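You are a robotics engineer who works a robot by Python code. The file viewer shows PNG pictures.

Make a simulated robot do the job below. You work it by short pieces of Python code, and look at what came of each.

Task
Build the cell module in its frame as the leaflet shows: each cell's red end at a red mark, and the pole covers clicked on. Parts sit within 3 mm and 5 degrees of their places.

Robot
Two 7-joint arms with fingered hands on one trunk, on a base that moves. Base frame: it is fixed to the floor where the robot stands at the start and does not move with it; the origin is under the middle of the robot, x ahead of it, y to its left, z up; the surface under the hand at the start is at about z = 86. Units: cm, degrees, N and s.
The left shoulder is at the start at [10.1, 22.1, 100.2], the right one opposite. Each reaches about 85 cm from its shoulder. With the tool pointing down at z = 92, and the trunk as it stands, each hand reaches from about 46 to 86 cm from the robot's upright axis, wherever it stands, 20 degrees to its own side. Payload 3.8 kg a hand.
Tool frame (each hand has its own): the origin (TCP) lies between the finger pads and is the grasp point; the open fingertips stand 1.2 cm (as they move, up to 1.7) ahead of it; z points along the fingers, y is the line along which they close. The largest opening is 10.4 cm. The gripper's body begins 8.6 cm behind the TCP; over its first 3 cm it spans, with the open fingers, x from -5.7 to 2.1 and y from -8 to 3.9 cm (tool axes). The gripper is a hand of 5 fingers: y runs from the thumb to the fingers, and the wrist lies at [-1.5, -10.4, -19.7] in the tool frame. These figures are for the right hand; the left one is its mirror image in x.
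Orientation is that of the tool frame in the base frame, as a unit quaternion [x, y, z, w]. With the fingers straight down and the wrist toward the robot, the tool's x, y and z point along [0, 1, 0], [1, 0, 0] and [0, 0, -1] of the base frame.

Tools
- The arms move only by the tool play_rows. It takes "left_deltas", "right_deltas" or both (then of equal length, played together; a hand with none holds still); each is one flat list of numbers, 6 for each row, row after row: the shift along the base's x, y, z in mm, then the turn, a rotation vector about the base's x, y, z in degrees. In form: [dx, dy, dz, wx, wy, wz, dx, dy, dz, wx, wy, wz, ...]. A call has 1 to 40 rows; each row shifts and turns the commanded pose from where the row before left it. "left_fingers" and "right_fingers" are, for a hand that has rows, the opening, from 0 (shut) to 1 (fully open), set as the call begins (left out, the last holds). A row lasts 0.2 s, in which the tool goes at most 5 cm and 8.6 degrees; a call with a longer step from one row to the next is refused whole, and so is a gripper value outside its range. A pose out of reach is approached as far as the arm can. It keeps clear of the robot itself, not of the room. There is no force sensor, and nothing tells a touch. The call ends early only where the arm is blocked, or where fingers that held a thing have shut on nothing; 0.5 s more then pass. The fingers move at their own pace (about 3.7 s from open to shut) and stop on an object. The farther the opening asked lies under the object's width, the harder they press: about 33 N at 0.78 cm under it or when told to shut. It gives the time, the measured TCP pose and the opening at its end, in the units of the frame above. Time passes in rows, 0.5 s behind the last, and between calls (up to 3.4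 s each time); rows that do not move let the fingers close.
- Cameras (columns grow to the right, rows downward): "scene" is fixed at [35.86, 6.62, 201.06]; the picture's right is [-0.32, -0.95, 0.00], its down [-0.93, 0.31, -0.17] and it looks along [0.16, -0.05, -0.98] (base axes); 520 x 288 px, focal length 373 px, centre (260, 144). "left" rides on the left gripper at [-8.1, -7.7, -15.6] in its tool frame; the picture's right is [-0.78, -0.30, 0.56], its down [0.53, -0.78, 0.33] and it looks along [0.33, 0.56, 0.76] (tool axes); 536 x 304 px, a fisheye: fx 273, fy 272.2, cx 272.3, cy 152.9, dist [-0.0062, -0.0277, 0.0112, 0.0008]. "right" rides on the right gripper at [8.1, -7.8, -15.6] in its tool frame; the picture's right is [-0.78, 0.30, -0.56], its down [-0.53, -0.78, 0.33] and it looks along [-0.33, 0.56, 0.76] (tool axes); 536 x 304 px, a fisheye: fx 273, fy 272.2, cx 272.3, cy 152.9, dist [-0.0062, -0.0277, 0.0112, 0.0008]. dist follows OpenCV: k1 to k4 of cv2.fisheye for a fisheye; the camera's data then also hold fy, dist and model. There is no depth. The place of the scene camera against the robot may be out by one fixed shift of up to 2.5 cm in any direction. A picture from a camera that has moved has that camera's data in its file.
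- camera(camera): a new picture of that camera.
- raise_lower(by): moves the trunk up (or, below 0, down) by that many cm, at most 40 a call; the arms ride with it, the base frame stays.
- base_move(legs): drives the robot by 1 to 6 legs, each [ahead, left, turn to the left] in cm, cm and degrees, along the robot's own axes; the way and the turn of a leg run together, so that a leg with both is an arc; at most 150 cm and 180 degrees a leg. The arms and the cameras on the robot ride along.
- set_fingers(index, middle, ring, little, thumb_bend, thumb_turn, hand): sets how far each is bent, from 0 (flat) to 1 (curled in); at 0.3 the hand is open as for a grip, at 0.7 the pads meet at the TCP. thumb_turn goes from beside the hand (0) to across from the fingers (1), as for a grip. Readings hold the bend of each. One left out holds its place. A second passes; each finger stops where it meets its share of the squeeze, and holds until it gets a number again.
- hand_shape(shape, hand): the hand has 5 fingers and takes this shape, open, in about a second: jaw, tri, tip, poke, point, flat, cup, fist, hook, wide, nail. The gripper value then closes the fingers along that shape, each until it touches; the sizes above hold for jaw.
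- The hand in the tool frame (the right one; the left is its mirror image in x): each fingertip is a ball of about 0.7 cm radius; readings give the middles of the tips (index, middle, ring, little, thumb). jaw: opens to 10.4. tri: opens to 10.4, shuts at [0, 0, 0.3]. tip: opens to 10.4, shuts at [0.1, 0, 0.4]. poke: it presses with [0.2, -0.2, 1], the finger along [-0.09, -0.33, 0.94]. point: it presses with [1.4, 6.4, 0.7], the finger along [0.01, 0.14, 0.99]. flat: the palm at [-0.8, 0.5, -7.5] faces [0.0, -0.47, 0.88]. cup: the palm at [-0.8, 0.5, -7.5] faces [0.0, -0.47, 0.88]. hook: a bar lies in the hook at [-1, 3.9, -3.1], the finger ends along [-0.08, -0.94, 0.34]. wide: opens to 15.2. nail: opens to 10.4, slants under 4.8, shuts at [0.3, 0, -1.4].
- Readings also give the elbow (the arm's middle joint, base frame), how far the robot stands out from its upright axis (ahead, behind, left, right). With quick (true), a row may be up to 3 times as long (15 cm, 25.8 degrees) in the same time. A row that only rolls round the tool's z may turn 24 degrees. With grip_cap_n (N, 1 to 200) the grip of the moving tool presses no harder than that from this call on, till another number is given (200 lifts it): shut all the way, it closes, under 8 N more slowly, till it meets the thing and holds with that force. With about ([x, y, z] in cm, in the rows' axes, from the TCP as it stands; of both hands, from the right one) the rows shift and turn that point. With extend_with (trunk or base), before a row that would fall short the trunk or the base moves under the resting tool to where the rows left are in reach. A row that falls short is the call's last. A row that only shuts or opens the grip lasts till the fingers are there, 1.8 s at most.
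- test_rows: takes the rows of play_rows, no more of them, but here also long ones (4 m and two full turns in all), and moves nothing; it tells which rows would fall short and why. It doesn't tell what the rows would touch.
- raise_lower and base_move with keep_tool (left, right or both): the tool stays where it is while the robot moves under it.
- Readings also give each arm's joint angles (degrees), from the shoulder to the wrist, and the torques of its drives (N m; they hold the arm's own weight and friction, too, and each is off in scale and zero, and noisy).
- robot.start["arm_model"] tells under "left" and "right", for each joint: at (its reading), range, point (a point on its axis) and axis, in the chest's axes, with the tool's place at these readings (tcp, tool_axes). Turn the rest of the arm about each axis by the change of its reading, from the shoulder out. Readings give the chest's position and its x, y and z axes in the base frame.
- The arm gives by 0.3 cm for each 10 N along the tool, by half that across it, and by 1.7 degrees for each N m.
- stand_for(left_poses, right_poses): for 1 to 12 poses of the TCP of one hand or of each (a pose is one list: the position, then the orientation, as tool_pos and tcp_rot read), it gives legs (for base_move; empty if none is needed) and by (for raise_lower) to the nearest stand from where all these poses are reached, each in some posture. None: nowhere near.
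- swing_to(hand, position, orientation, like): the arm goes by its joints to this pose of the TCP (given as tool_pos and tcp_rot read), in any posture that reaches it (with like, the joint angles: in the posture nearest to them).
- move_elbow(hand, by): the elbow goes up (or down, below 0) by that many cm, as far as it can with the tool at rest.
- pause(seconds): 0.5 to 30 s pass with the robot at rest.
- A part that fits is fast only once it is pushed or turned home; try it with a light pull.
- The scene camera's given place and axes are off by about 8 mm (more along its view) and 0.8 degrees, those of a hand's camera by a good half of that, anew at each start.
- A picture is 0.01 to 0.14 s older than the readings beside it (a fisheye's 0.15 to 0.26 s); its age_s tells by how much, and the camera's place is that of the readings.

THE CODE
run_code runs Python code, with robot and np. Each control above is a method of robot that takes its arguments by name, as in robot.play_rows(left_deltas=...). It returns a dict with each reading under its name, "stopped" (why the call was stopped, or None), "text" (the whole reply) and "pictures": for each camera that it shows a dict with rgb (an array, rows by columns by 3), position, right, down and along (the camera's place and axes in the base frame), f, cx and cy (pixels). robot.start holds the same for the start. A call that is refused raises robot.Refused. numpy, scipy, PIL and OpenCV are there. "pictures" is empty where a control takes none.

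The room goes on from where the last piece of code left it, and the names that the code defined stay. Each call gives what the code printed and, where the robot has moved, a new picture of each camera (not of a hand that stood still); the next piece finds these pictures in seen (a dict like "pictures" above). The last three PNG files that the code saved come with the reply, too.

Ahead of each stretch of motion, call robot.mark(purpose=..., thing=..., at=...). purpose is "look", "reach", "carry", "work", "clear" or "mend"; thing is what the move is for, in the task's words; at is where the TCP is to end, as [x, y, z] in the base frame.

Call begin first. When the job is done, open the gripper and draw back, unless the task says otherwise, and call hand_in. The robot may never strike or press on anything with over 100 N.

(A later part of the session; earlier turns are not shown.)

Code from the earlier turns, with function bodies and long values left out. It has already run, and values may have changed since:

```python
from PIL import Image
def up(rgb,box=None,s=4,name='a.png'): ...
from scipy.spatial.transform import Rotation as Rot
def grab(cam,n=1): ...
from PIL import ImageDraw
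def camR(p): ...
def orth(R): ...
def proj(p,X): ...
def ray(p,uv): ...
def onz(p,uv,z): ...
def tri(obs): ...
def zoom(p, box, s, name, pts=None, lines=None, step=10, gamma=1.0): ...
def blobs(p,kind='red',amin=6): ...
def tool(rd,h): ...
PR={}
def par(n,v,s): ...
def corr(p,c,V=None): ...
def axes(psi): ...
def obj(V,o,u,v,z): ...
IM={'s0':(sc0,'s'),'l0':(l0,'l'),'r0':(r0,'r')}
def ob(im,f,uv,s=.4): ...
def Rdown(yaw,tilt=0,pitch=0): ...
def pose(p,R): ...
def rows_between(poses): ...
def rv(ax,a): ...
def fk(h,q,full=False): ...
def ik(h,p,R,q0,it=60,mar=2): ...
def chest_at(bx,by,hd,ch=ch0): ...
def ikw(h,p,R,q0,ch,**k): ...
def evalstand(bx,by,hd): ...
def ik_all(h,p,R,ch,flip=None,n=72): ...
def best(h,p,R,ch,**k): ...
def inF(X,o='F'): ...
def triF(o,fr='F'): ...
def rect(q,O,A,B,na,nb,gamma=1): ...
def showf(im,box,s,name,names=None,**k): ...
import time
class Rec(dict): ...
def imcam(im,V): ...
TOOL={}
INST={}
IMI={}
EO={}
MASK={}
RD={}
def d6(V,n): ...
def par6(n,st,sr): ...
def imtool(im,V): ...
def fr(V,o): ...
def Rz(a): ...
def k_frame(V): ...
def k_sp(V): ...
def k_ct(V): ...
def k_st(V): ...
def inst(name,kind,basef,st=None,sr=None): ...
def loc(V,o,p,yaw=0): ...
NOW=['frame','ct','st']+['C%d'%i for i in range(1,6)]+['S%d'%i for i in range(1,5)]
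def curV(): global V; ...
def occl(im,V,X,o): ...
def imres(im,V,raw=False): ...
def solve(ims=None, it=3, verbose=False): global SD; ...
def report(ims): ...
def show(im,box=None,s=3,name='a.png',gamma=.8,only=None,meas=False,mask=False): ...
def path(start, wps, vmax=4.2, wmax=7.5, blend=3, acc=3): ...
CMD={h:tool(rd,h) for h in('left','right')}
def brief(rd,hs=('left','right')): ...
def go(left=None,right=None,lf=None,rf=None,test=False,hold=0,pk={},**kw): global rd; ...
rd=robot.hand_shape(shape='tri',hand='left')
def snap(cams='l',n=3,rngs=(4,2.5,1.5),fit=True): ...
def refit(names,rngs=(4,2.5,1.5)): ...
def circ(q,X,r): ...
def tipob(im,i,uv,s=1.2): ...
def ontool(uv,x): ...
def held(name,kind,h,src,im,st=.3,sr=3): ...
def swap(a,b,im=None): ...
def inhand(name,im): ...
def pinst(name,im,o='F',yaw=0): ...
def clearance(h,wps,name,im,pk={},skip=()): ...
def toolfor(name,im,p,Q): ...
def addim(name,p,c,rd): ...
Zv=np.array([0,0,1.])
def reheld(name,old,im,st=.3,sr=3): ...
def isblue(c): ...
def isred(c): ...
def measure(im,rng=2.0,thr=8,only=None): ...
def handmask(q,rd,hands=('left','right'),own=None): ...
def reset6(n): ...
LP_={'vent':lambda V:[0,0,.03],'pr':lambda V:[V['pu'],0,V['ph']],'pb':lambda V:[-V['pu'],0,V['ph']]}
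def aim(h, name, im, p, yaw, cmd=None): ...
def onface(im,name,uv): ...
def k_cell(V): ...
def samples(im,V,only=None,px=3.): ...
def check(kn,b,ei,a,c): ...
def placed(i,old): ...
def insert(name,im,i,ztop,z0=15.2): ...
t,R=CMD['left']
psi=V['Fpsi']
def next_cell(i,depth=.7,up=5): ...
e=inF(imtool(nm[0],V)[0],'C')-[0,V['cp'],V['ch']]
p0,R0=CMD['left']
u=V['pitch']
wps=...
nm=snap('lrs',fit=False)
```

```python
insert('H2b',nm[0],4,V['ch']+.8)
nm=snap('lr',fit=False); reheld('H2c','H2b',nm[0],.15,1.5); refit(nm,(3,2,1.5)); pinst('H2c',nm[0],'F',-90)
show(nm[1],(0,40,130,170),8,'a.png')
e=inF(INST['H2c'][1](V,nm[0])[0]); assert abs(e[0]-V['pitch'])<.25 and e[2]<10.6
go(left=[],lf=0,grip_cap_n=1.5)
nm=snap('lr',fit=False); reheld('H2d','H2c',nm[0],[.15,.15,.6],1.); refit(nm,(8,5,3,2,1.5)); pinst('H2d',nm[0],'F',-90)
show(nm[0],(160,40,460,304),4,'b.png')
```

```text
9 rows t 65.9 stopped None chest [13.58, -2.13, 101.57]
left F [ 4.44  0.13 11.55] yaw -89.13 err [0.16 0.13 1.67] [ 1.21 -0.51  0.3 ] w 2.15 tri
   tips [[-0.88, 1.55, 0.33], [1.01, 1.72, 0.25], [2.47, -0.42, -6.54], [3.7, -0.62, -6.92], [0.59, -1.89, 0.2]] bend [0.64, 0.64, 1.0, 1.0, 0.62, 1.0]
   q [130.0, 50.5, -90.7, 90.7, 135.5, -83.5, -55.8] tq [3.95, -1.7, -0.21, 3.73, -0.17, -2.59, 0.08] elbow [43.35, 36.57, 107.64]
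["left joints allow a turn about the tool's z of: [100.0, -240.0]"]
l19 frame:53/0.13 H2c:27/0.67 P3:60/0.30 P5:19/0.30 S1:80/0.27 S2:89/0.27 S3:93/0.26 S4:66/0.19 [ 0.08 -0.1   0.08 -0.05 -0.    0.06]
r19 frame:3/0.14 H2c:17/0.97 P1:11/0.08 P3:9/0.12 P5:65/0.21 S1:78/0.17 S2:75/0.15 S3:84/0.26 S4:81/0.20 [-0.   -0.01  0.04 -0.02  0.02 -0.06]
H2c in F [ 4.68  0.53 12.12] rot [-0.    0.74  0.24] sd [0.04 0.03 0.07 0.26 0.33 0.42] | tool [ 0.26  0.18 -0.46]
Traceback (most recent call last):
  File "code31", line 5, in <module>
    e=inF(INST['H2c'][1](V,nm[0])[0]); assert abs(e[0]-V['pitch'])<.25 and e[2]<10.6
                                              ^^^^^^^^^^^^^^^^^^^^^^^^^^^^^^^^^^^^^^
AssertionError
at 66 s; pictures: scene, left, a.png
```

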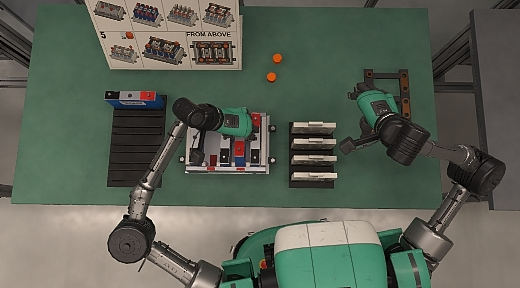

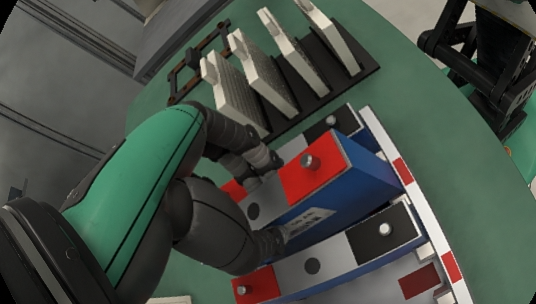

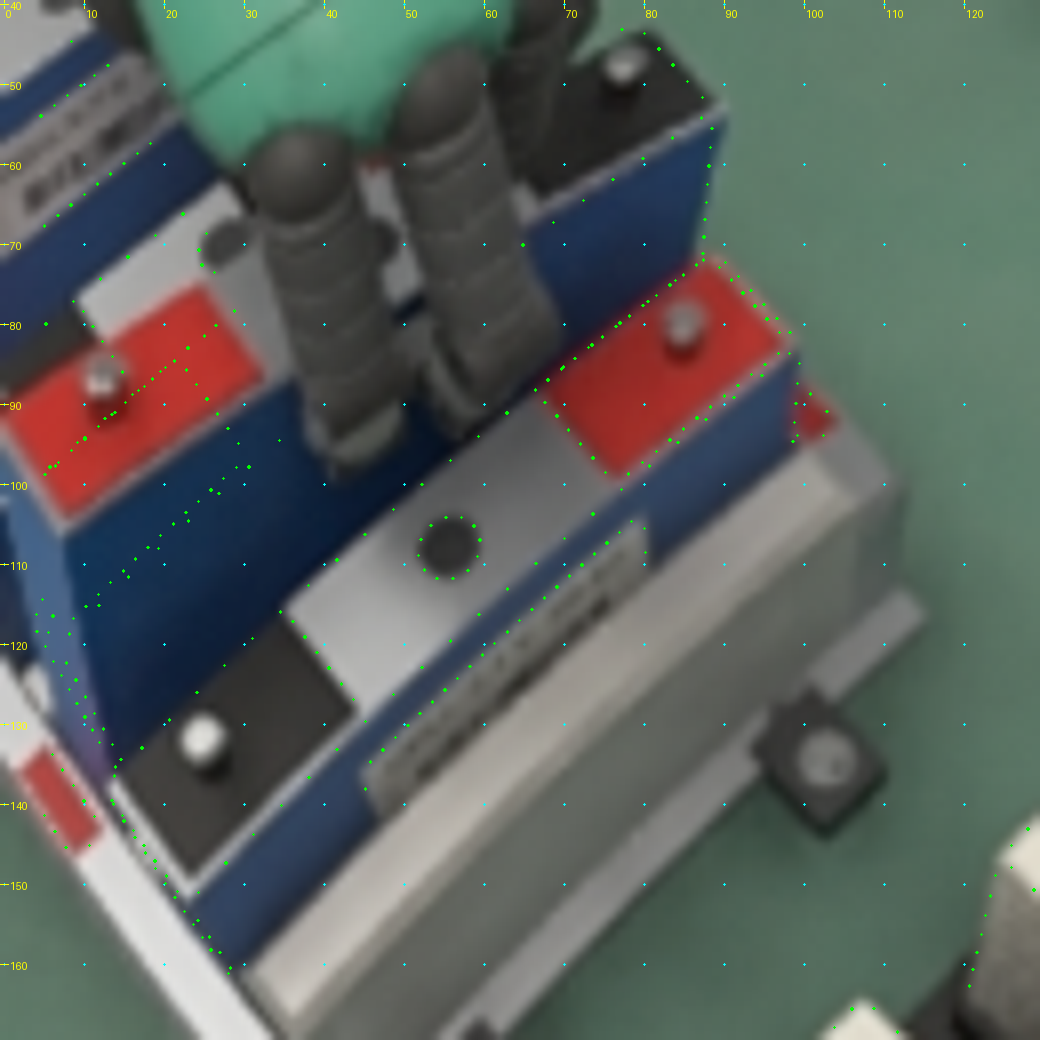

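```python
for im in nm: EO[im].pop('H2c',None)
zoom(IM['l19'][0],(220,90,450,304),6,'a.png',gamma=.7)
zoom(IM['l18'][0],(340,130,440,250),11,'b.png',gamma=.7)
```

```text
at 66 s; pictures: a.png, b.png
```

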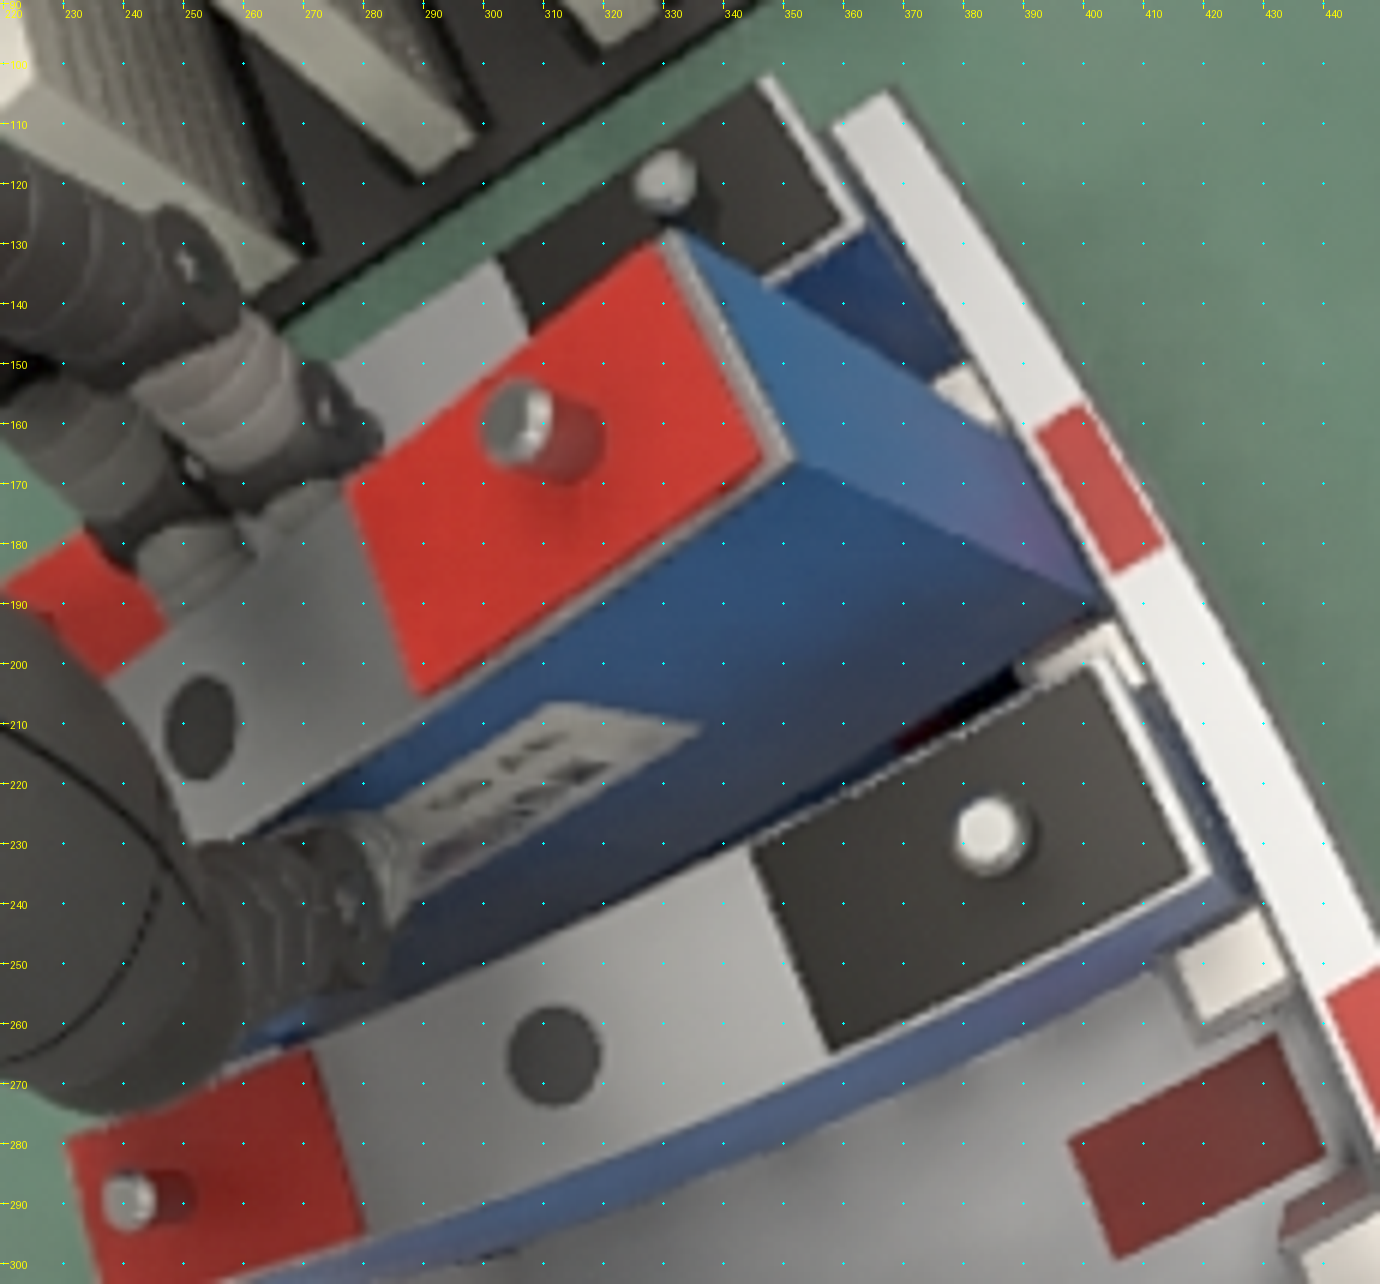

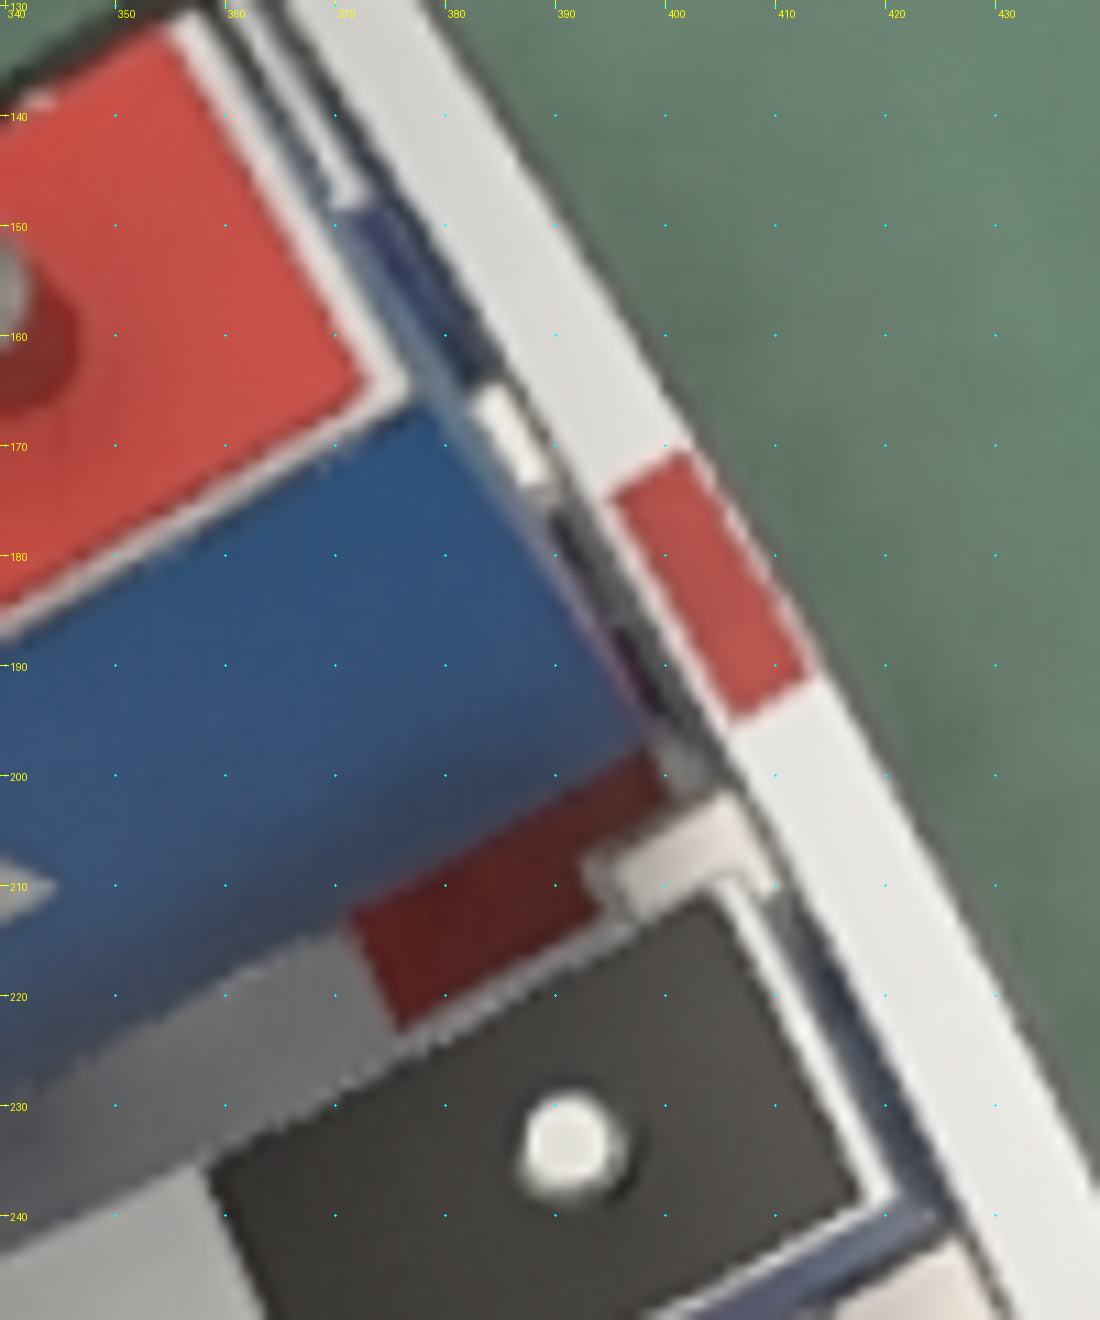

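```python
for a in 'xyz': PR['_H2ct'+a][2]=1.5; PR['_H2cr'+a][2]=15
LP_['lab0']=lambda V:[V['lbu'],-V['cw'],-V['lb0']]; LP_['lab1']=lambda V:[V['lbu'],-V['cw'],-V['lb1']]
for im,k,uv in (('l19','vent',(252.8,210.8)),('l19','pr',(305,159.8)),('l19','toprt',(352.3,165.8)),('l19','lab0',(311.8,206.4)),('l19','lab1',(337.5,210.3)),('r19','pb',(77.5,47.3)),('r19','pr',(12.8,86.5)),('r19','toprf',(7,106.5)),('r19','topbf',(90.5,52.5))): ob(im,('H2c',k),uv,.7)
solve(nm,it=4); refit(nm,(3,2,1.5)); pinst('H2c',nm[0],'F',-90)
def corners(name,im):
    p,Q=INST[name][1](V,im)
    for sx in (1,-1):
        print(name,sx,[inF(p+Q@np.array([sx*V['cl'],sy*V['cw'],-V['cH']])).round(2).tolist() for sy in(-1,1)])
corners('H2c','l19'); corners('H2b','l18'); print(V['cH'],V['cl'],V['cw'],V['pitch'],V['rimz'],V['flz'],V['ch'])
def topview(im,z,u0,u1,v0,v1,s,name,gamma=.7,grid=1):
    t,R=fr(V,'F'); a=rect(imcam(im,V),t+R@[u0,v1,z],R[:,0]/s,-R[:,1]/s,int((u1-u0)*s),int((v1-v0)*s),gamma); I=Image.fromarray(a); d=ImageDraw.Draw(I)
    for u in np.arange(np.ceil(u0),u1,grid):
        d.text(((u-u0)*s,2),'%g'%u,fill=(255,255,0))
        for v in np.arange(np.ceil(v0),v1,grid):
            x,y=(u-u0)*s,(v1-v)*s; d.ellipse([x-1,y-1,x+1,y+1],fill=(0,255,255))
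    for v in np.arange(np.ceil(v0),v1,grid): d.text((2,(v1-v)*s-4),'%g'%v,fill=(255,255,0))
    I.save(name)
topview('l19',V['rimz']-.15,-6,10,-10,-4,100,'a.png'); topview('l9',V['rimz']-.15,-6,10,4,10,100,'b.png'); show('l19',(220,90,450,304),5,'c.png')
```

```text
l19 pts:10/0.36 frame:54/0.13 H2c:132/0.26 P3:61/0.27 P5:19/0.30 S1:80/0.28 S2:89/0.27 S3:93/0.26 S4:66/0.20 [ 0.08 -0.09  0.07 -0.05  0.01  0.06]
r19 pts:8/0.43 frame:3/0.17 H2c:36/0.22 P1:11/0.11 P3:9/0.11 P5:66/0.20 S1:78/0.16 S2:75/0.15 S3:84/0.26 S4:81/0.18 [-0.   -0.02  0.05 -0.01  0.03 -0.07]
H2c in F [ 4.34  1.32 12.54] rot [-9.93 -0.05 -0.13] sd [0.03 0.03 0.06 0.13 0.1  0.13] | tool [ 1.07 -0.13 -0.9 ]
H2c 1 [[2.96, -7.51, 5.1], [5.71, -7.52, 5.1]]
H2c -1 [[3.0, 7.11, 2.54], [5.74, 7.11, 2.54]]
H2b 1 [[2.97, -7.23, 7.01], [5.72, -7.25, 6.98]]
H2b -1 [[3.1, 7.62, 7.12], [5.84, 7.6, 7.09]]
8.853116421419982 7.422722568102673 1.37256801013705 4.306799495708112 5.279053687128397 0.4507195991749622 9.491197330941825
at 66 s; pictures: a.png, b.png, c.png
```

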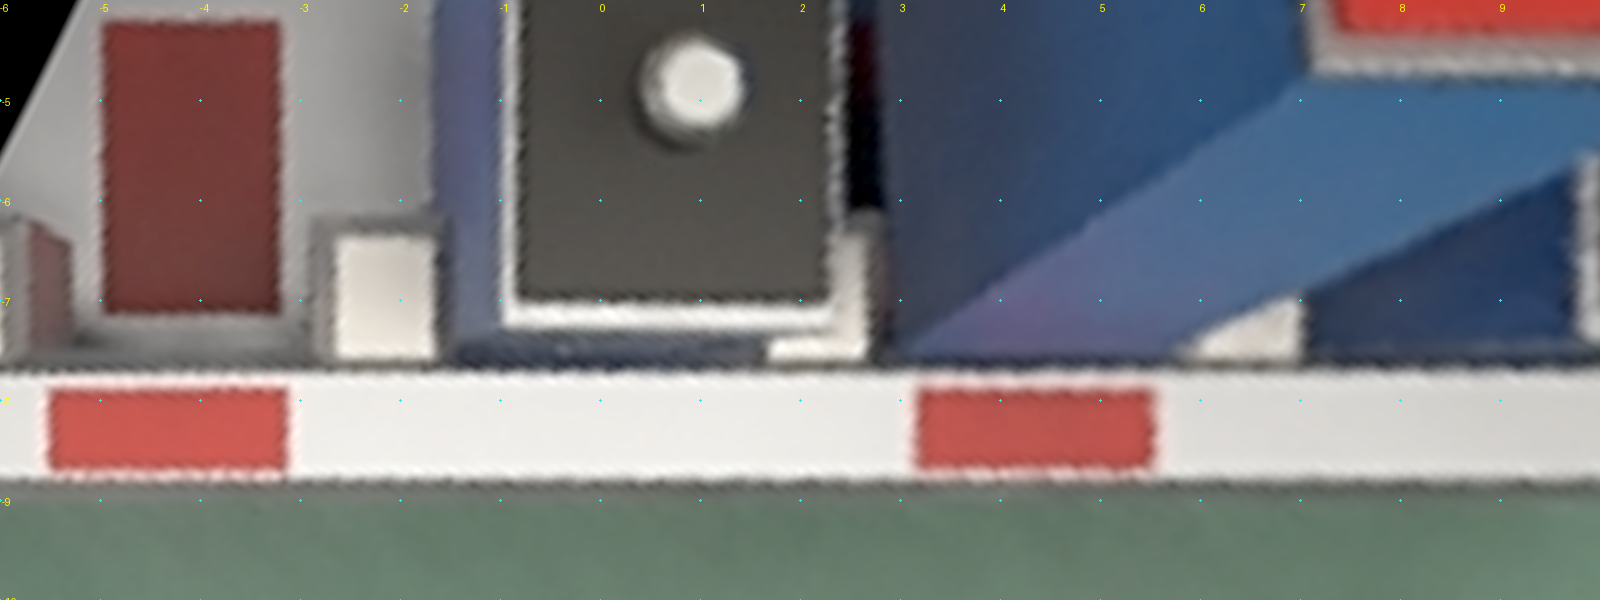

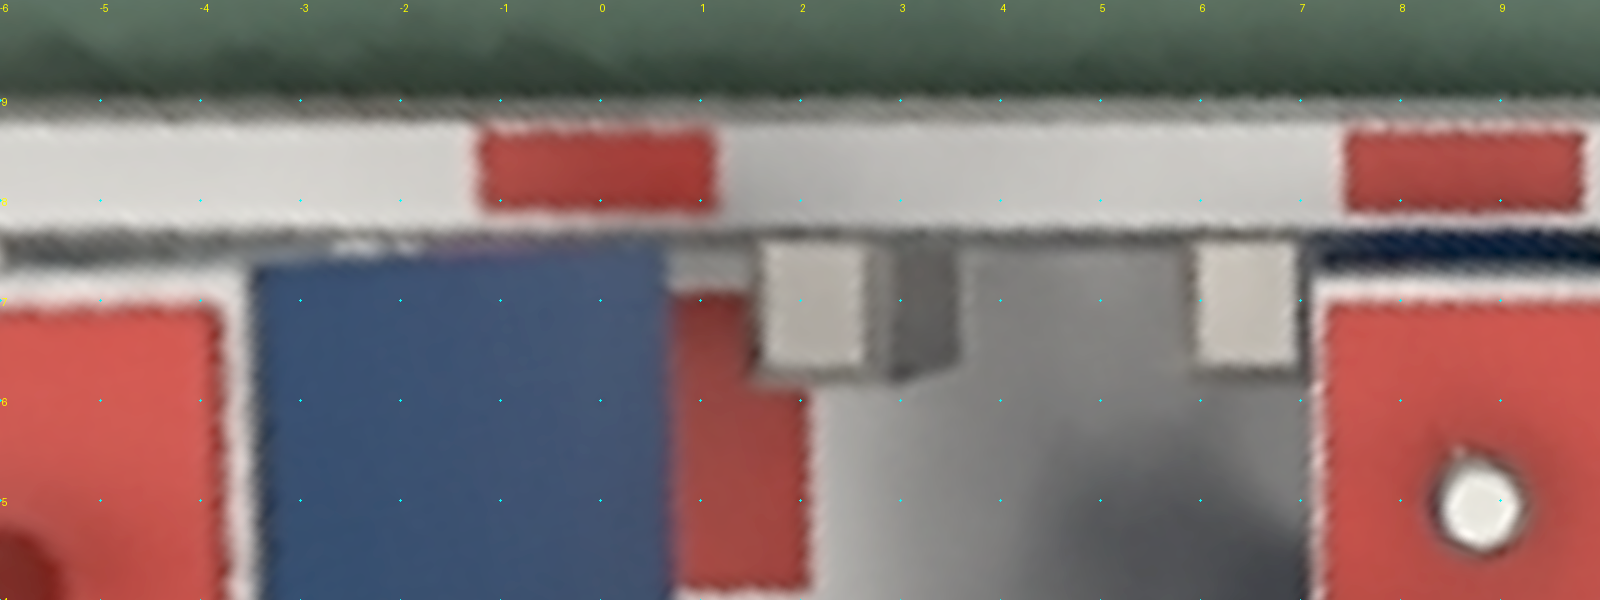

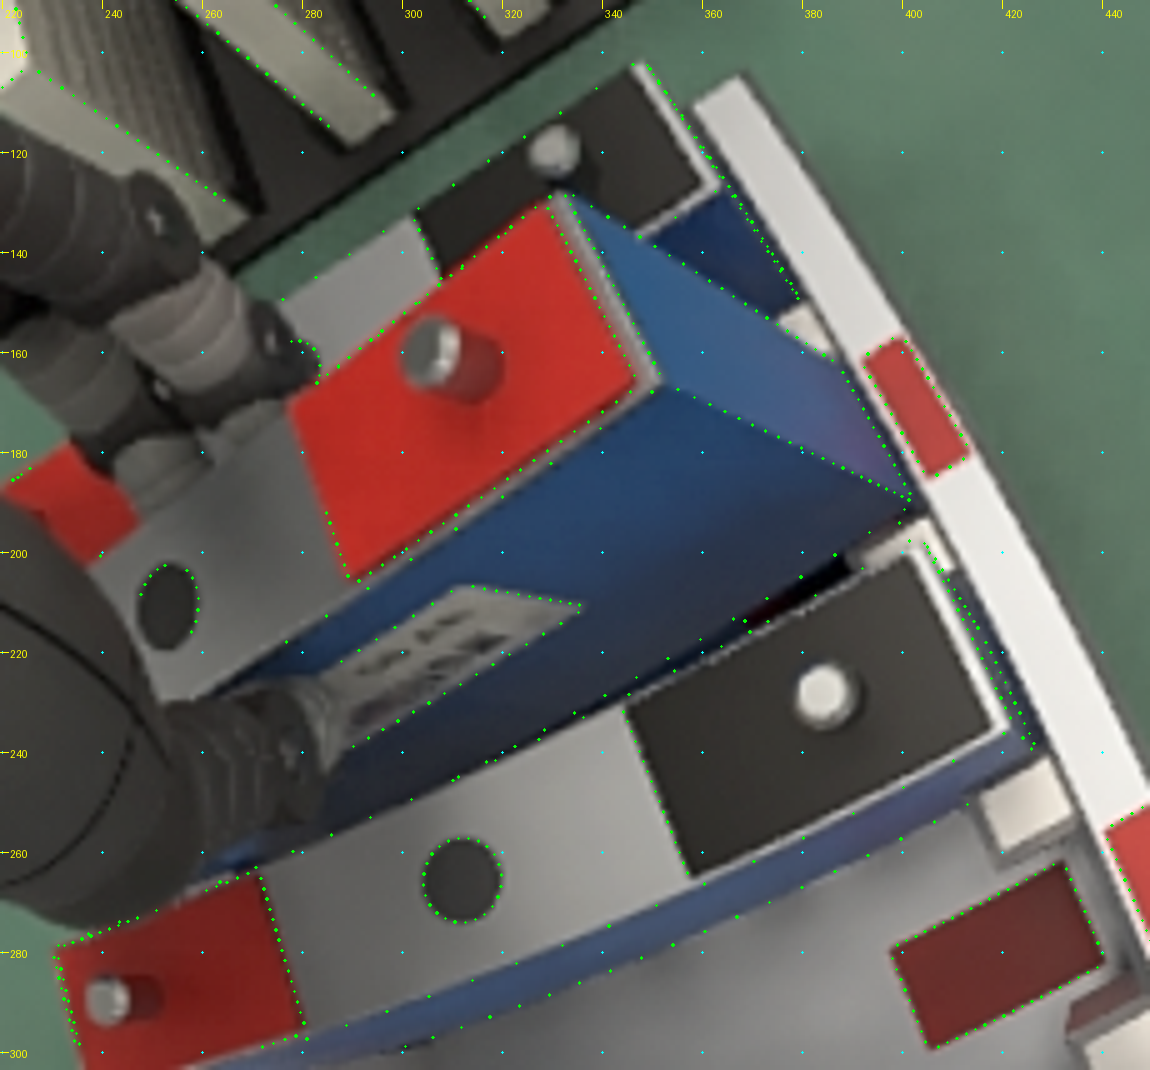

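```python
ta,Ra=imtool('l19',V); U,W=axes(V['Fpsi']); piv=obj(V,'F',4.33,-7.5,5.0)
def about(t,R,piv,ax,deg,sh=(0,0,0)):
    D=Rot.from_rotvec(np.radians(deg)*np.array(ax)).as_matrix(); return piv+D@(t-piv)+np.array(sh),D@R
w=[(ta,Ra,.7),(*about(ta,Ra,piv,U,4,.3*Zv),.5),(*about(ta,Ra,piv,U,8,.65*Zv+.08*W),.5)]
robot.mark(purpose="mend",thing="cell",at=[float(x) for x in w[-1][0]])
go(left=w,pk=dict(blend=1.2,wmax=2.5))
nm=snap('lrs',fit=False); reheld('H2e','H2c',nm[0],.5,4); refit(nm,(9,6,4,3,2,1.5)); pinst('H2e',nm[0],'F',-90); corners('H2e',nm[0])
show(nm[0],(220,90,450,304),5,'a.png'); show(nm[1],(0,20,130,170),7,'b.png')
```

```text
8 rows t 68.1 stopped None chest [13.59, -2.19, 101.62]
left F [ 4.59 -0.77 13.53] yaw -89.09 err [ 0.08 -0.12  0.24] [0.03 0.13 0.08] w 2.0 tri
   tips [[-0.79, 1.72, 0.39], [1.01, 1.72, 0.25], [2.47, -0.42, -6.54], [3.7, -0.62, -6.92], [0.49, -1.87, 0.22]] bend [0.63, 0.63, 1.0, 1.0, 0.62, 1.0]
   q [131.6, 55.6, -87.4, 98.5, 132.5, -79.4, -55.1] tq [15.14, -1.83, 10.59, -3.2, 1.01, 1.1, 0.0] elbow [41.15, 38.59, 107.78]
["left joints allow a turn about the tool's z of: [120.0, -240.0]"]
l20 frame:50/0.11 H2e:149/0.23 P3:59/0.32 P5:10/0.41 S1:75/0.24 S2:94/0.21 S3:89/0.18 S4:77/0.17 [-0.01 -0.01  0.09 -0.02 -0.02  0.03]
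r20 frame:4/0.24 H2e:33/0.38 P1:2/0.13 P3:3/0.09 P5:65/0.21 S1:78/0.17 S2:77/0.15 S3:81/0.28 S4:83/0.20 [ 0.03 -0.07  0.05 -0.   -0.09 -0.06]
s20 frame:6/0.64 C1:24/0.25 H2e:3/0.22 P3:2/0.27 P5:8/0.23 S1:25/0.26 S2:25/0.25 S3:30/0.36 S4:36/0.24 
H2e in F [ 4.45 -0.01 14.47] rot [-3.39  0.15  2.49] sd [0.03 0.03 0.06 0.14 0.11 0.13] | tool [ 0.89 -0.14 -0.73]
H2e 1 [[3.39, -7.99, 6.08], [6.13, -7.88, 6.07]]
H2e -1 [[2.74, 6.81, 5.21], [5.48, 6.92, 5.19]]
at 68 s; pictures: scene, left, a.png, b.png
```

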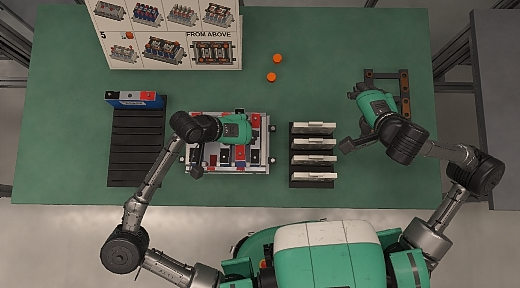

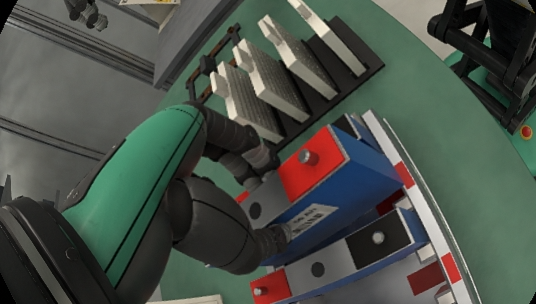

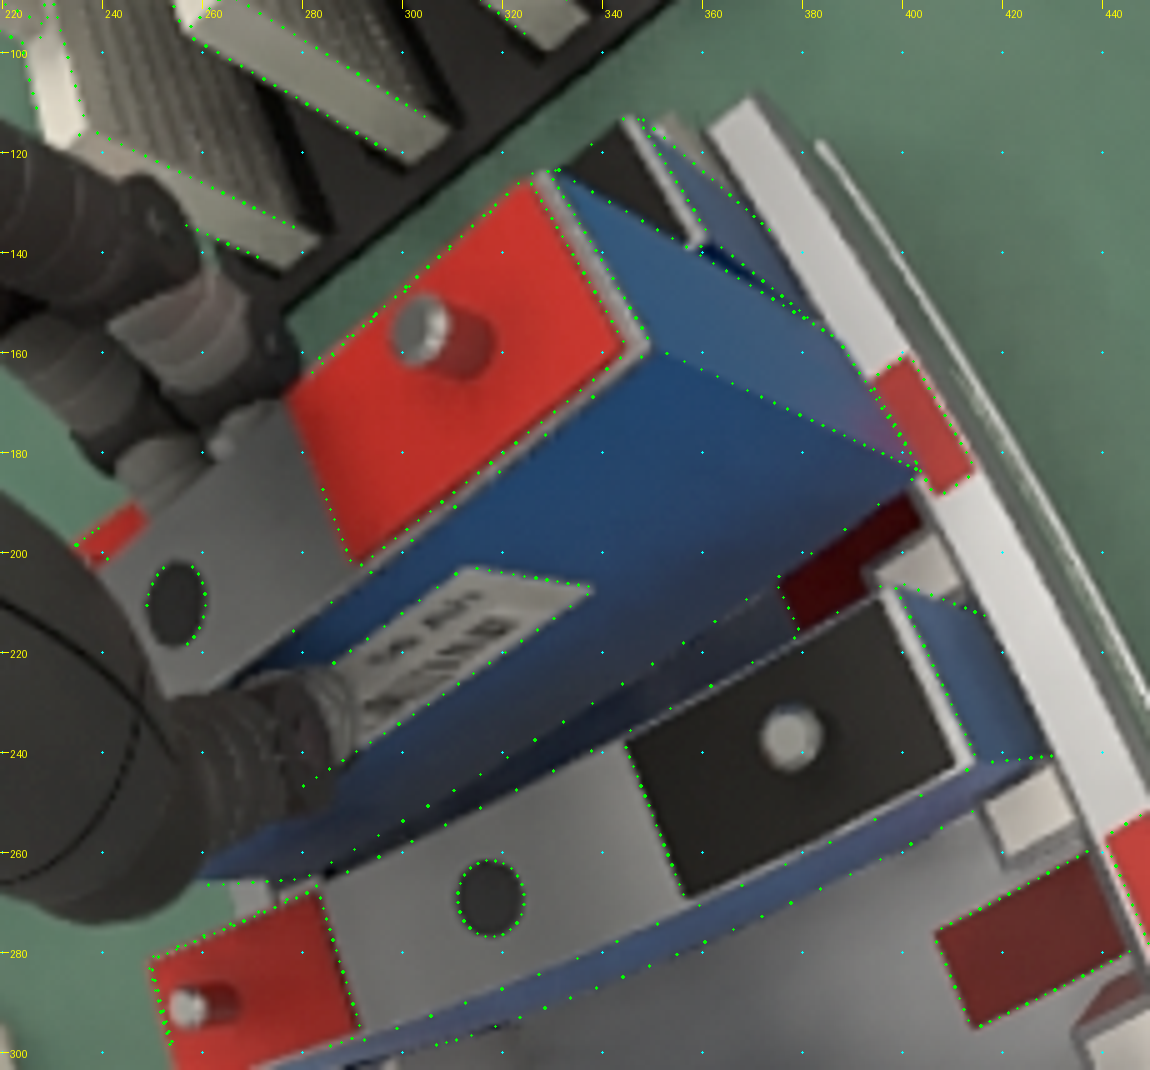

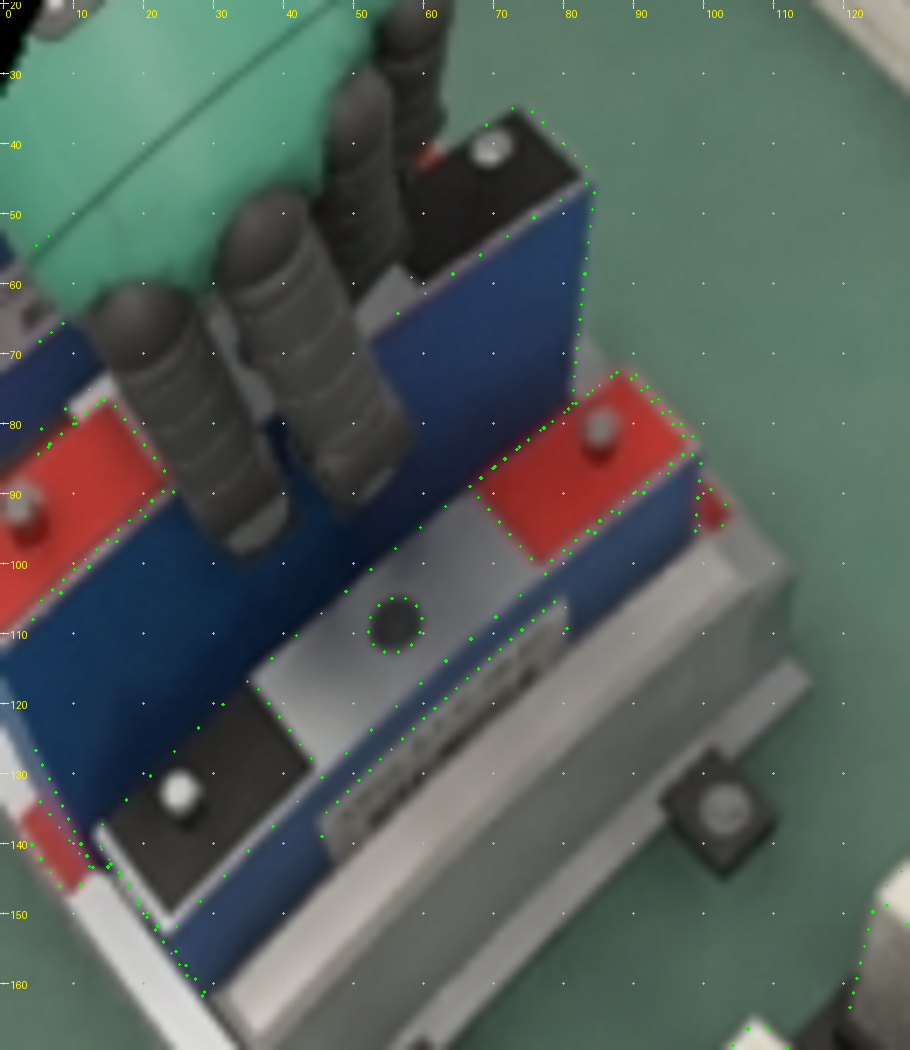

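```python
HC=V['ch']-V['flz']
def aimb(h,name,im,u,vb,zb,yaw,th=0,H=None,cmd=None,roll=0):
    # foot centre at (u,vb,zb); th = tilt about the frame's u axis
    V=curV(); p0,Q0=INST[name][1](V,im); t,RF=fr(V,'F'); Q1=RF@Rot.from_euler('xy',[th,roll],degrees=True).as_matrix()@Rz(yaw)
    p1=t+RF@np.array([u,vb,zb])+Q1[:,2]*(HC if H is None else H); D=Q1@Q0.T; t,R=cmd or CMD[h]
    return p1+D@(t-p0),D@R
u=V['pitch']
go(left=[(*aimb('left','H2e',nm[0],u,-.25,5.6,-90,-2.5),.4)],pk=dict(blend=1.2,wmax=2.5))
nm=snap('lr',fit=False); reheld('H2f','H2e',nm[0],.2,2); refit(nm,(4,3,2,1.5)); pinst('H2f',nm[0],'F',-90); corners('H2f',nm[0])
```

```text
3 rows t 69.0 stopped None chest [13.59, -2.18, 101.62]
left F [ 4.22 -0.65 13.59] yaw -91.83 err [-0.13 -0.17  0.15] [ 0.08  0.01 -0.15] w 1.99 tri
   tips [[-0.79, 1.72, 0.39], [0.99, 1.69, 0.37], [2.47, -0.42, -6.54], [3.7, -0.62, -6.92], [0.49, -1.87, 0.22]] bend [0.63, 0.63, 1.0, 1.0, 0.62, 1.0]
   q [130.9, 55.2, -86.7, 97.2, 133.1, -80.6, -58.4] tq [15.26, -1.44, 10.55, -3.01, 1.08, 0.99, -0.14] elbow [41.63, 38.32, 107.28]
["left joints allow a turn about the tool's z of: [110.0, -240.0]"]
l21 frame:54/0.10 H2f:149/0.20 P3:66/0.31 P5:9/0.20 S1:68/0.33 S2:89/0.27 S3:90/0.28 S4:68/0.18 [-0.06 -0.1  -0.06  0.02  0.13  0.52]
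r21 frame:5/0.22 H2f:30/0.48 P1:2/0.12 P3:1/0.37 P5:68/0.21 S1:77/0.15 S2:76/0.14 S3:83/0.25 S4:83/0.20 [ 0.06 -0.07  0.03 -0.02 -0.08 -0.04]
H2f in F [ 4.35  0.28 14.44] rot [-2.77  0.63 -1.06] sd [0.03 0.03 0.06 0.12 0.11 0.13] | tool [ 1.1  -0.   -0.75]
H2f 1 [[2.74, -7.52, 5.98], [5.48, -7.58, 5.95]]
H2f -1 [[3.01, 7.29, 5.26], [5.75, 7.23, 5.23]]
at 69 s; pictures: scene
```

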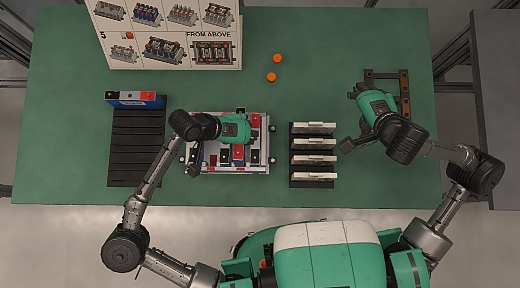

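```python
CT={}
for h,c in (('left','l'),('right','r')):
    L=[(TOOL[im][1].T@(IM[im][0]['position']-TOOL[im][0]),TOOL[im][1].T@orth(camR(IM[im][0]))) for im in TOOL if im[0]==c]
    print(h,np.std([a for a,b in L],0),np.std([np.degrees(Rot.from_matrix(b@L[0][1].T).as_rotvec()) for a,b in L],0))
r=robot.camera(camera='left'); print(r.keys(),{k:v for k,v in r['pictures']['left'].items() if k!='rgb'}); print({k:v for k,v in IM['l21'][0].items() if k!='rgb'})
nm=snap('lr',fit=False); reheld('H2g','H2f',nm[0],.2,2); refit(nm,(4,3,2,1.5)); pinst('H2g',nm[0],'F',-90); corners('H2g',nm[0])
print(np.abs(IM['l21'][0]['rgb'].astype(float)-IM['l22'][0]['rgb']).mean())
```

```text
left [0.09463886 0.09826198 0.07809783] [0.09096534 0.09790875 0.04948083]
right [0.08418687 0.06420792 0.05910367] [0.10036068 0.06319224 0.04965449]
dict_keys(['stopped', 'text', 'taken', 'pictures']) {'position': array([ 52.8 ,  15.78, 113.42]), 'right': array([-0.5193,  0.5096, -0.6861]), 'down': array([ 0.8277,  0.4998, -0.2553]), 'along': array([ 0.2129, -0.7004, -0.6813]), 'f': 273.0, 'cx': 272.3, 'cy': 152.9, 'fy': 272.2, 'dist': array([-0.0062, -0.0277,  0.0112,  0.0008]), 'model': 'fisheye', 'age_s': 0.193}
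{'position': array([ 52.8 ,  15.78, 113.42]), 'right': array([-0.5193,  0.5096, -0.6861]), 'down': array([ 0.8277,  0.4998, -0.2553]), 'along': array([ 0.2129, -0.7004, -0.6813]), 'f': 273.0, 'cx': 272.3, 'cy': 152.9, 'fy': 272.2, 'dist': array([-0.0062, -0.0277,  0.0112,  0.0008]), 'model': 'fisheye', 'age_s': 0.193}
l22 frame:53/0.10 H2g:149/0.22 P3:67/0.30 P5:9/0.14 S1:68/0.32 S2:89/0.26 S3:90/0.28 S4:67/0.20 [-0.05 -0.09 -0.06  0.03  0.14  0.49]
r22 frame:6/0.18 H2g:30/0.46 P1:2/0.12 P3:1/0.37 P5:65/0.20 S1:77/0.14 S2:76/0.13 S3:83/0.24 S4:83/0.20 [ 0.05 -0.06  0.03 -0.02 -0.08 -0.05]
H2g in F [ 4.35  0.28 14.43] rot [-2.8   0.64 -1.07] sd [0.03 0.02 0.05 0.12 0.11 0.13] | tool [ 1.1   0.01 -0.75]
H2g 1 [[2.74, -7.52, 5.97], [5.48, -7.58, 5.94]]
H2g -1 [[3.01, 7.28, 5.25], [5.76, 7.23, 5.22]]
1.0905362169416077
at 69 s; pictures: none, as the robot has not moved
```

```python
for h,c in (('left','l'),('right','r')):
    L=[(TOOL[im][1].T@(IM[im][0]['position']-TOOL[im][0]),TOOL[im][1].T@orth(camR(IM[im][0]))) for im in TOOL if im[0]==c]
    CT[c]=(np.mean([a for a,b in L],0),orth(np.mean([b for a,b in L],0))); print(CT[c][0])
def fuse(p,c,tl):
    Rc=orth(camR(p))@CT[c][1].T; tc=p['position']-Rc@CT[c][0]; t=(tc+tl[0])/2; R=orth(Rc+tl[1]); q=dict(p)
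    q['position']=t+R@CT[c][0]; q['right'],q['down'],q['along']=(R@CT[c][1]).T
    return q,(t,R)
for im in TOOL:
    q,TOOL[im]=fuse(IM[im][0],im[0],TOOL[im]); IM[im]=(q,im[0])
    for a in 'xyz': PR['_'+im+'t'+a][2]=.08
def addim(name,p,c,rd):
    h=dict(l='left',r='right').get(c)
    if h: p,TOOL[name]=fuse(p,c,tool(rd,h)); par6('_'+name,.07,.1)
    IM[name]=(p,c); IMI[name]=list(NOW); RD[name]=rd
    MASK[name]=handmask(imcam(name,curV()),rd,own=h)
for im in ('l21','r21','l22','r22'): EO[im]={}
t0=time.time(); solve(it=2,verbose=True); print(time.time()-t0)
def rest():
    global rd
    rd=robot.pause(seconds=.5)
rest(); brief(rd,['left'])
nm=snap('lr',fit=False); reheld('H2h','H2e',nm[0],.2,2); refit(nm,(5,3,2,1.5)); pinst('H2h',nm[0],'F',-90); corners('H2h',nm[0]); corners('H2b','l18')
```

```text
[ -8.12631485  -7.74471153 -15.62778035]
[  8.16330092  -7.75602393 -15.66924813]
stx 0.62±0.19, srx 1.10±0.10, sty -1.48±0.16, sry -0.15±0.10, stz 2.29±0.33, srz 0.93±0.07, ltx -0.12±0.04, lrx 0.33±0.08, lty 0.12±0.03, lry 0.37±0.08, ltz 0.68±0.05, lrz -0.32±0.06, rtx -0.13±0.08, rrx -0.14±0.10, rty 0.23±0.05, rry 0.77±0.09, rtz -0.57±0.07, rrz 0.14±0.07, tz 86.06±0.15, Fx 61.69±0.02, Fy 8.15±0.02, Fpsi -20.01±0.07, Cx 72.21±0.03, Cy 34.12±0.03, Cpsi -19.96±0.07, Sx 50.14±0.04, Sy -14.80±0.04, Spsi -20.07±0.07, pitch 4.31±0.01, rimv 8.28±0.01, rimz 5.28±0.14, flv 5.21±0.01, flz 0.45±0.14, bu 13.80±0.04, bv 5.00±0.04, bz 1.13±0.16, cp 5.60±0.01, ch 9.49±0.14, pu 5.61±0.02, ph 1.10±0.03, cl 7.42±0.01, cw 1.37±0.00, sp 4.81±0.01, sl 6.00±0.01, sw 0.70±0.00, sh 9.21±0.14, tl 1.95±0.01, tw 0.39±0.00, th 2.17±0.01, capAx 77.41±0.24, capAy -11.64±0.14, capBx 82.68±0.27, capBy -15.47±0.16, caph 1.80±0.28, bpu 12.76±0.07, bpv 9.12±0.06, bpz 0.50±0.30, ctu 8.28±0.09, ctv 14.51±0.09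, ctz 0.44±0.19, stu 6.79±0.07, stv 10.19±0.07, ribv 6.88±0.06, ribz 5.12±0.19, flhu 1.09±0.00, flhv 1.79±0.01, rmhu 1.20±0.00, rmhv 0.41±0.00, wu 11.60±0.30, wv 8.85±0.30, wvi 7.70±0.30, ewi 10.30±0.30, ewz 6.40±0.40, ewv 7.40±0.40, cH 8.85±0.02, rp0 3.00±0.00, rp1 7.21±0.01, rpw 1.29±0.00, sH 8.89±0.30, sf -0.09±0.00, scx -0.20±0.43, scy -0.19±0.48, lf -0.06±0.00, lcx -0.15±0.32, lcy 0.38±0.31, rf -0.31±0.00, rcx 0.21±0.37, rcy 1.02±0.38, vr 0.59±0.00, rpz 0.13±0.00, pr 0.36±0.05, lbu 3.53±0.01, lb0 1.32±0.00, lb1 4.38±0.01
3.294971466064453
t 69.5 stopped None chest [13.59, -2.19, 101.62]
left F [ 4.23 -0.64 13.53] yaw -91.73 err [-0.11 -0.16  0.12] [-0.17  0.08 -0.02] w 2.0 tri
   tips [[-0.9, 1.76, 0.4], [0.99, 1.69, 0.37], [2.47, -0.42, -6.54], [3.7, -0.62, -6.92], [0.49, -1.87, 0.22]] bend [0.63, 0.63, 1.0, 1.0, 0.62, 1.0]
   q [130.9, 55.1, -86.7, 97.2, 133.1, -80.6, -58.4] tq [16.17, -1.29, 10.54, -2.75, 1.05, 1.08, -0.05] elbow [41.63, 38.32, 107.28]
l23 frame:52/0.15 H2g:148/0.23 P3:65/0.26 P5:10/0.19 S1:63/0.32 S2:92/0.25 S3:90/0.22 S4:73/0.16 [-0.05 -0.07  0.01 -0.01 -0.07 -0.09]
r23 frame:7/0.20 H2g:27/0.42 P1:2/0.15 P5:64/0.21 S1:78/0.14 S2:76/0.13 S3:82/0.23 S4:83/0.18 [ 0.03 -0.05  0.06 -0.01 -0.03 -0.02]
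H2h in F [ 4.26  0.22 14.54] rot [-2.6   0.15 -0.16] sd [0.2 0.2 0.2 2.  2.  2. ] | tool [ 1.   -0.1  -0.86]
H2h 1 [[2.84, -7.58, 6.03], [5.58, -7.59, 6.03]]
H2h -1 [[2.88, 7.23, 5.36], [5.63, 7.22, 5.35]]
H2b 1 [[2.97, -7.22, 7.0], [5.72, -7.24, 6.97]]
H2b -1 [[3.1, 7.61, 7.11], [5.84, 7.59, 7.08]]
at 70 s; pictures: scene
```

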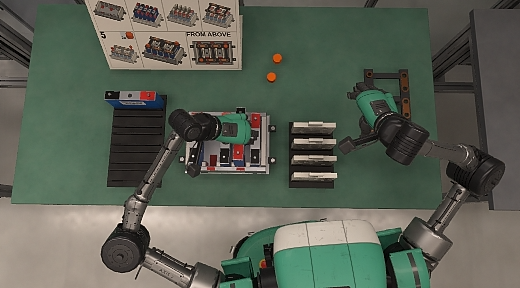

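```python
pinst('H2g','l23','F',-90); corners('H2g','l23'); print(NOW)
show('l23',(320,110,440,250),9,'a.png')
```

```text
H2g in F [ 4.31  0.27 14.52] rot [-2.91  0.77 -1.79] sd [0.02 0.02 0.05 0.12 0.11 0.13] | tool [ 1.05 -0.05 -0.83]
H2g 1 [[2.58, -7.54, 6.07], [5.33, -7.62, 6.04]]
H2g -1 [[3.04, 7.27, 5.32], [5.78, 7.18, 5.28]]
['frame', 'ct', 'st', 'C1', 'H2g', 'P1', 'P3', 'P5', 'S1', 'S2', 'S3', 'S4']
at 70 s; pictures: a.png
```

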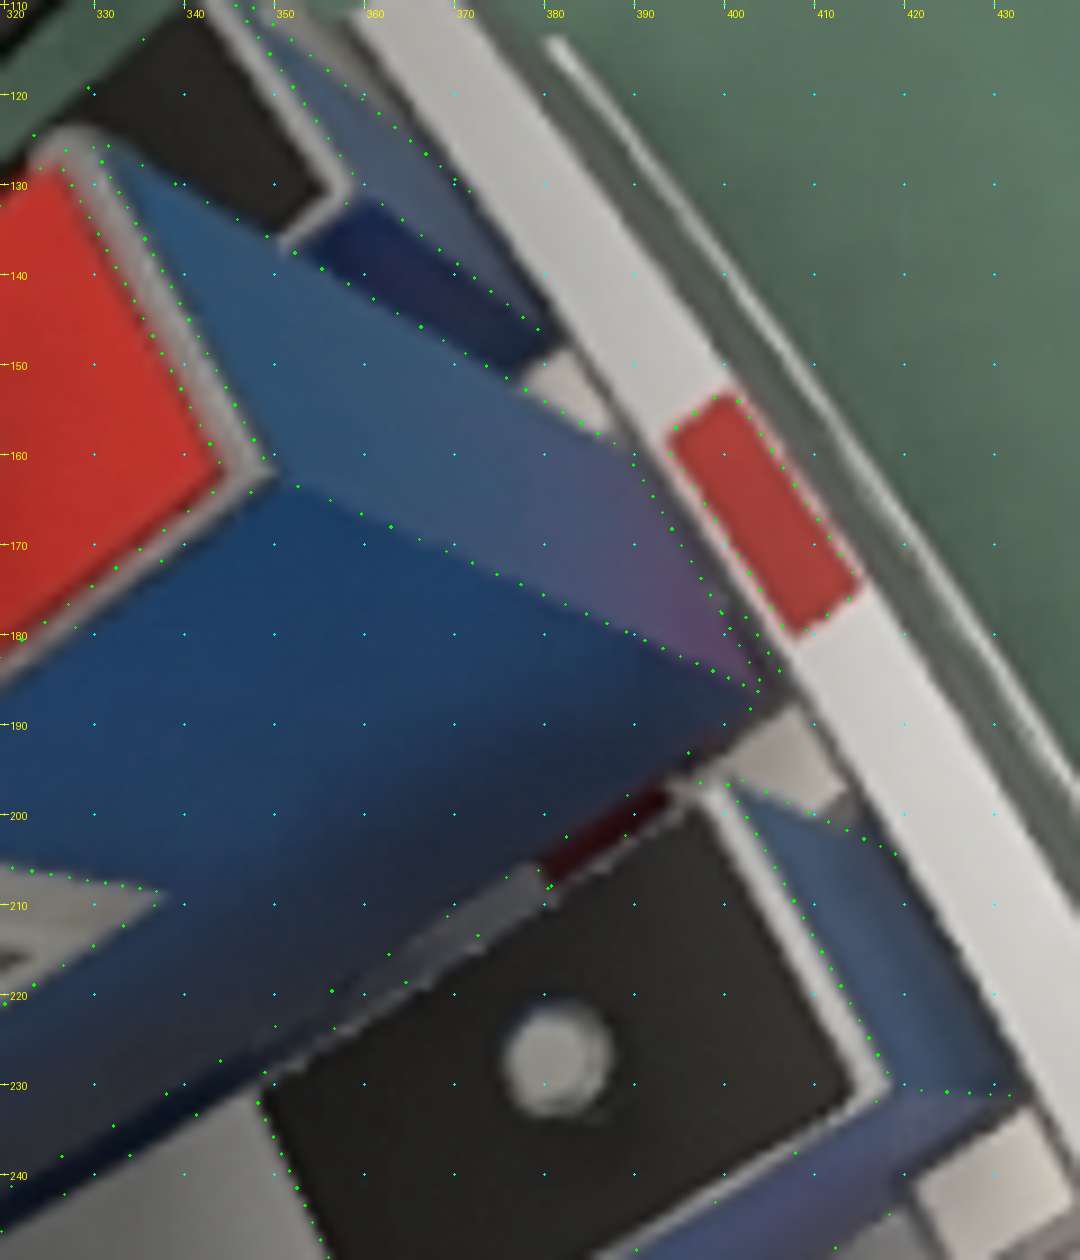

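```python
go(left=[(*aimb('left','H2g','l23',u,-.18,5.55,-90,-2.9),.3),(*aimb('left','H2g','l23',u,-.15,5.05,-90,-2.9),.3),(*aimb('left','H2g','l23',u,.06,4.9,-90,-2.9),.3)],pk=dict(blend=1.,wmax=1.5))
rest()
nm=snap('lr',fit=False); reheld('H2i','H2g',nm[0],.2,2); refit(nm,(5,3,2,1.5)); pinst('H2i',nm[0],'F',-90); corners('H2i',nm[0])
show(nm[0],(320,110,440,250),8,'a.png')
```

```text
5 rows t 70.9 stopped None chest [13.55, -2.18, 101.67]
left F [ 4.45 -0.4  12.85] yaw -90.05 err [ 0.06 -0.17  0.02] [ 0.13  0.02 -0.14] w 1.99 tri
   tips [[-0.9, 1.76, 0.4], [0.87, 1.75, 0.44], [2.47, -0.42, -6.54], [3.7, -0.62, -6.92], [0.62, -1.87, 0.15]] bend [0.63, 0.63, 1.0, 1.0, 0.62, 1.0]
   q [130.7, 56.1, -87.8, 98.3, 132.8, -78.3, -57.5] tq [15.76, -1.68, 10.59, -2.55, 1.1, 1.18, -0.08] elbow [41.53, 38.77, 107.44]
["left joints allow a turn about the tool's z of: [120.0, -240.0]"]
l24 frame:57/0.15 H2i:132/0.21 P3:64/0.22 P5:13/0.11 S1:78/0.30 S2:93/0.24 S3:97/0.17 S4:62/0.16 [-0.03  0.01 -0.03 -0.02  0.05  0.04]
r24 frame:4/0.36 H2i:22/0.34 P1:3/0.19 P3:3/0.16 P5:60/0.22 S1:78/0.14 S2:76/0.17 S3:82/0.18 S4:83/0.19 [ 0.04 -0.04  0.03 -0.01 -0.03 -0.04]
H2i in F [ 4.34  0.52 13.87] rot [-3.29  0.79 -1.52] sd [0.02 0.02 0.05 0.15 0.12 0.13] | tool [ 1.07 -0.01 -0.83]
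H2i 1 [[2.65, -7.35, 5.48], [5.39, -7.42, 5.44]]
H2i -1 [[3.03, 7.45, 4.63], [5.78, 7.38, 4.59]]
at 71 s; pictures: scene, left, a.png
```

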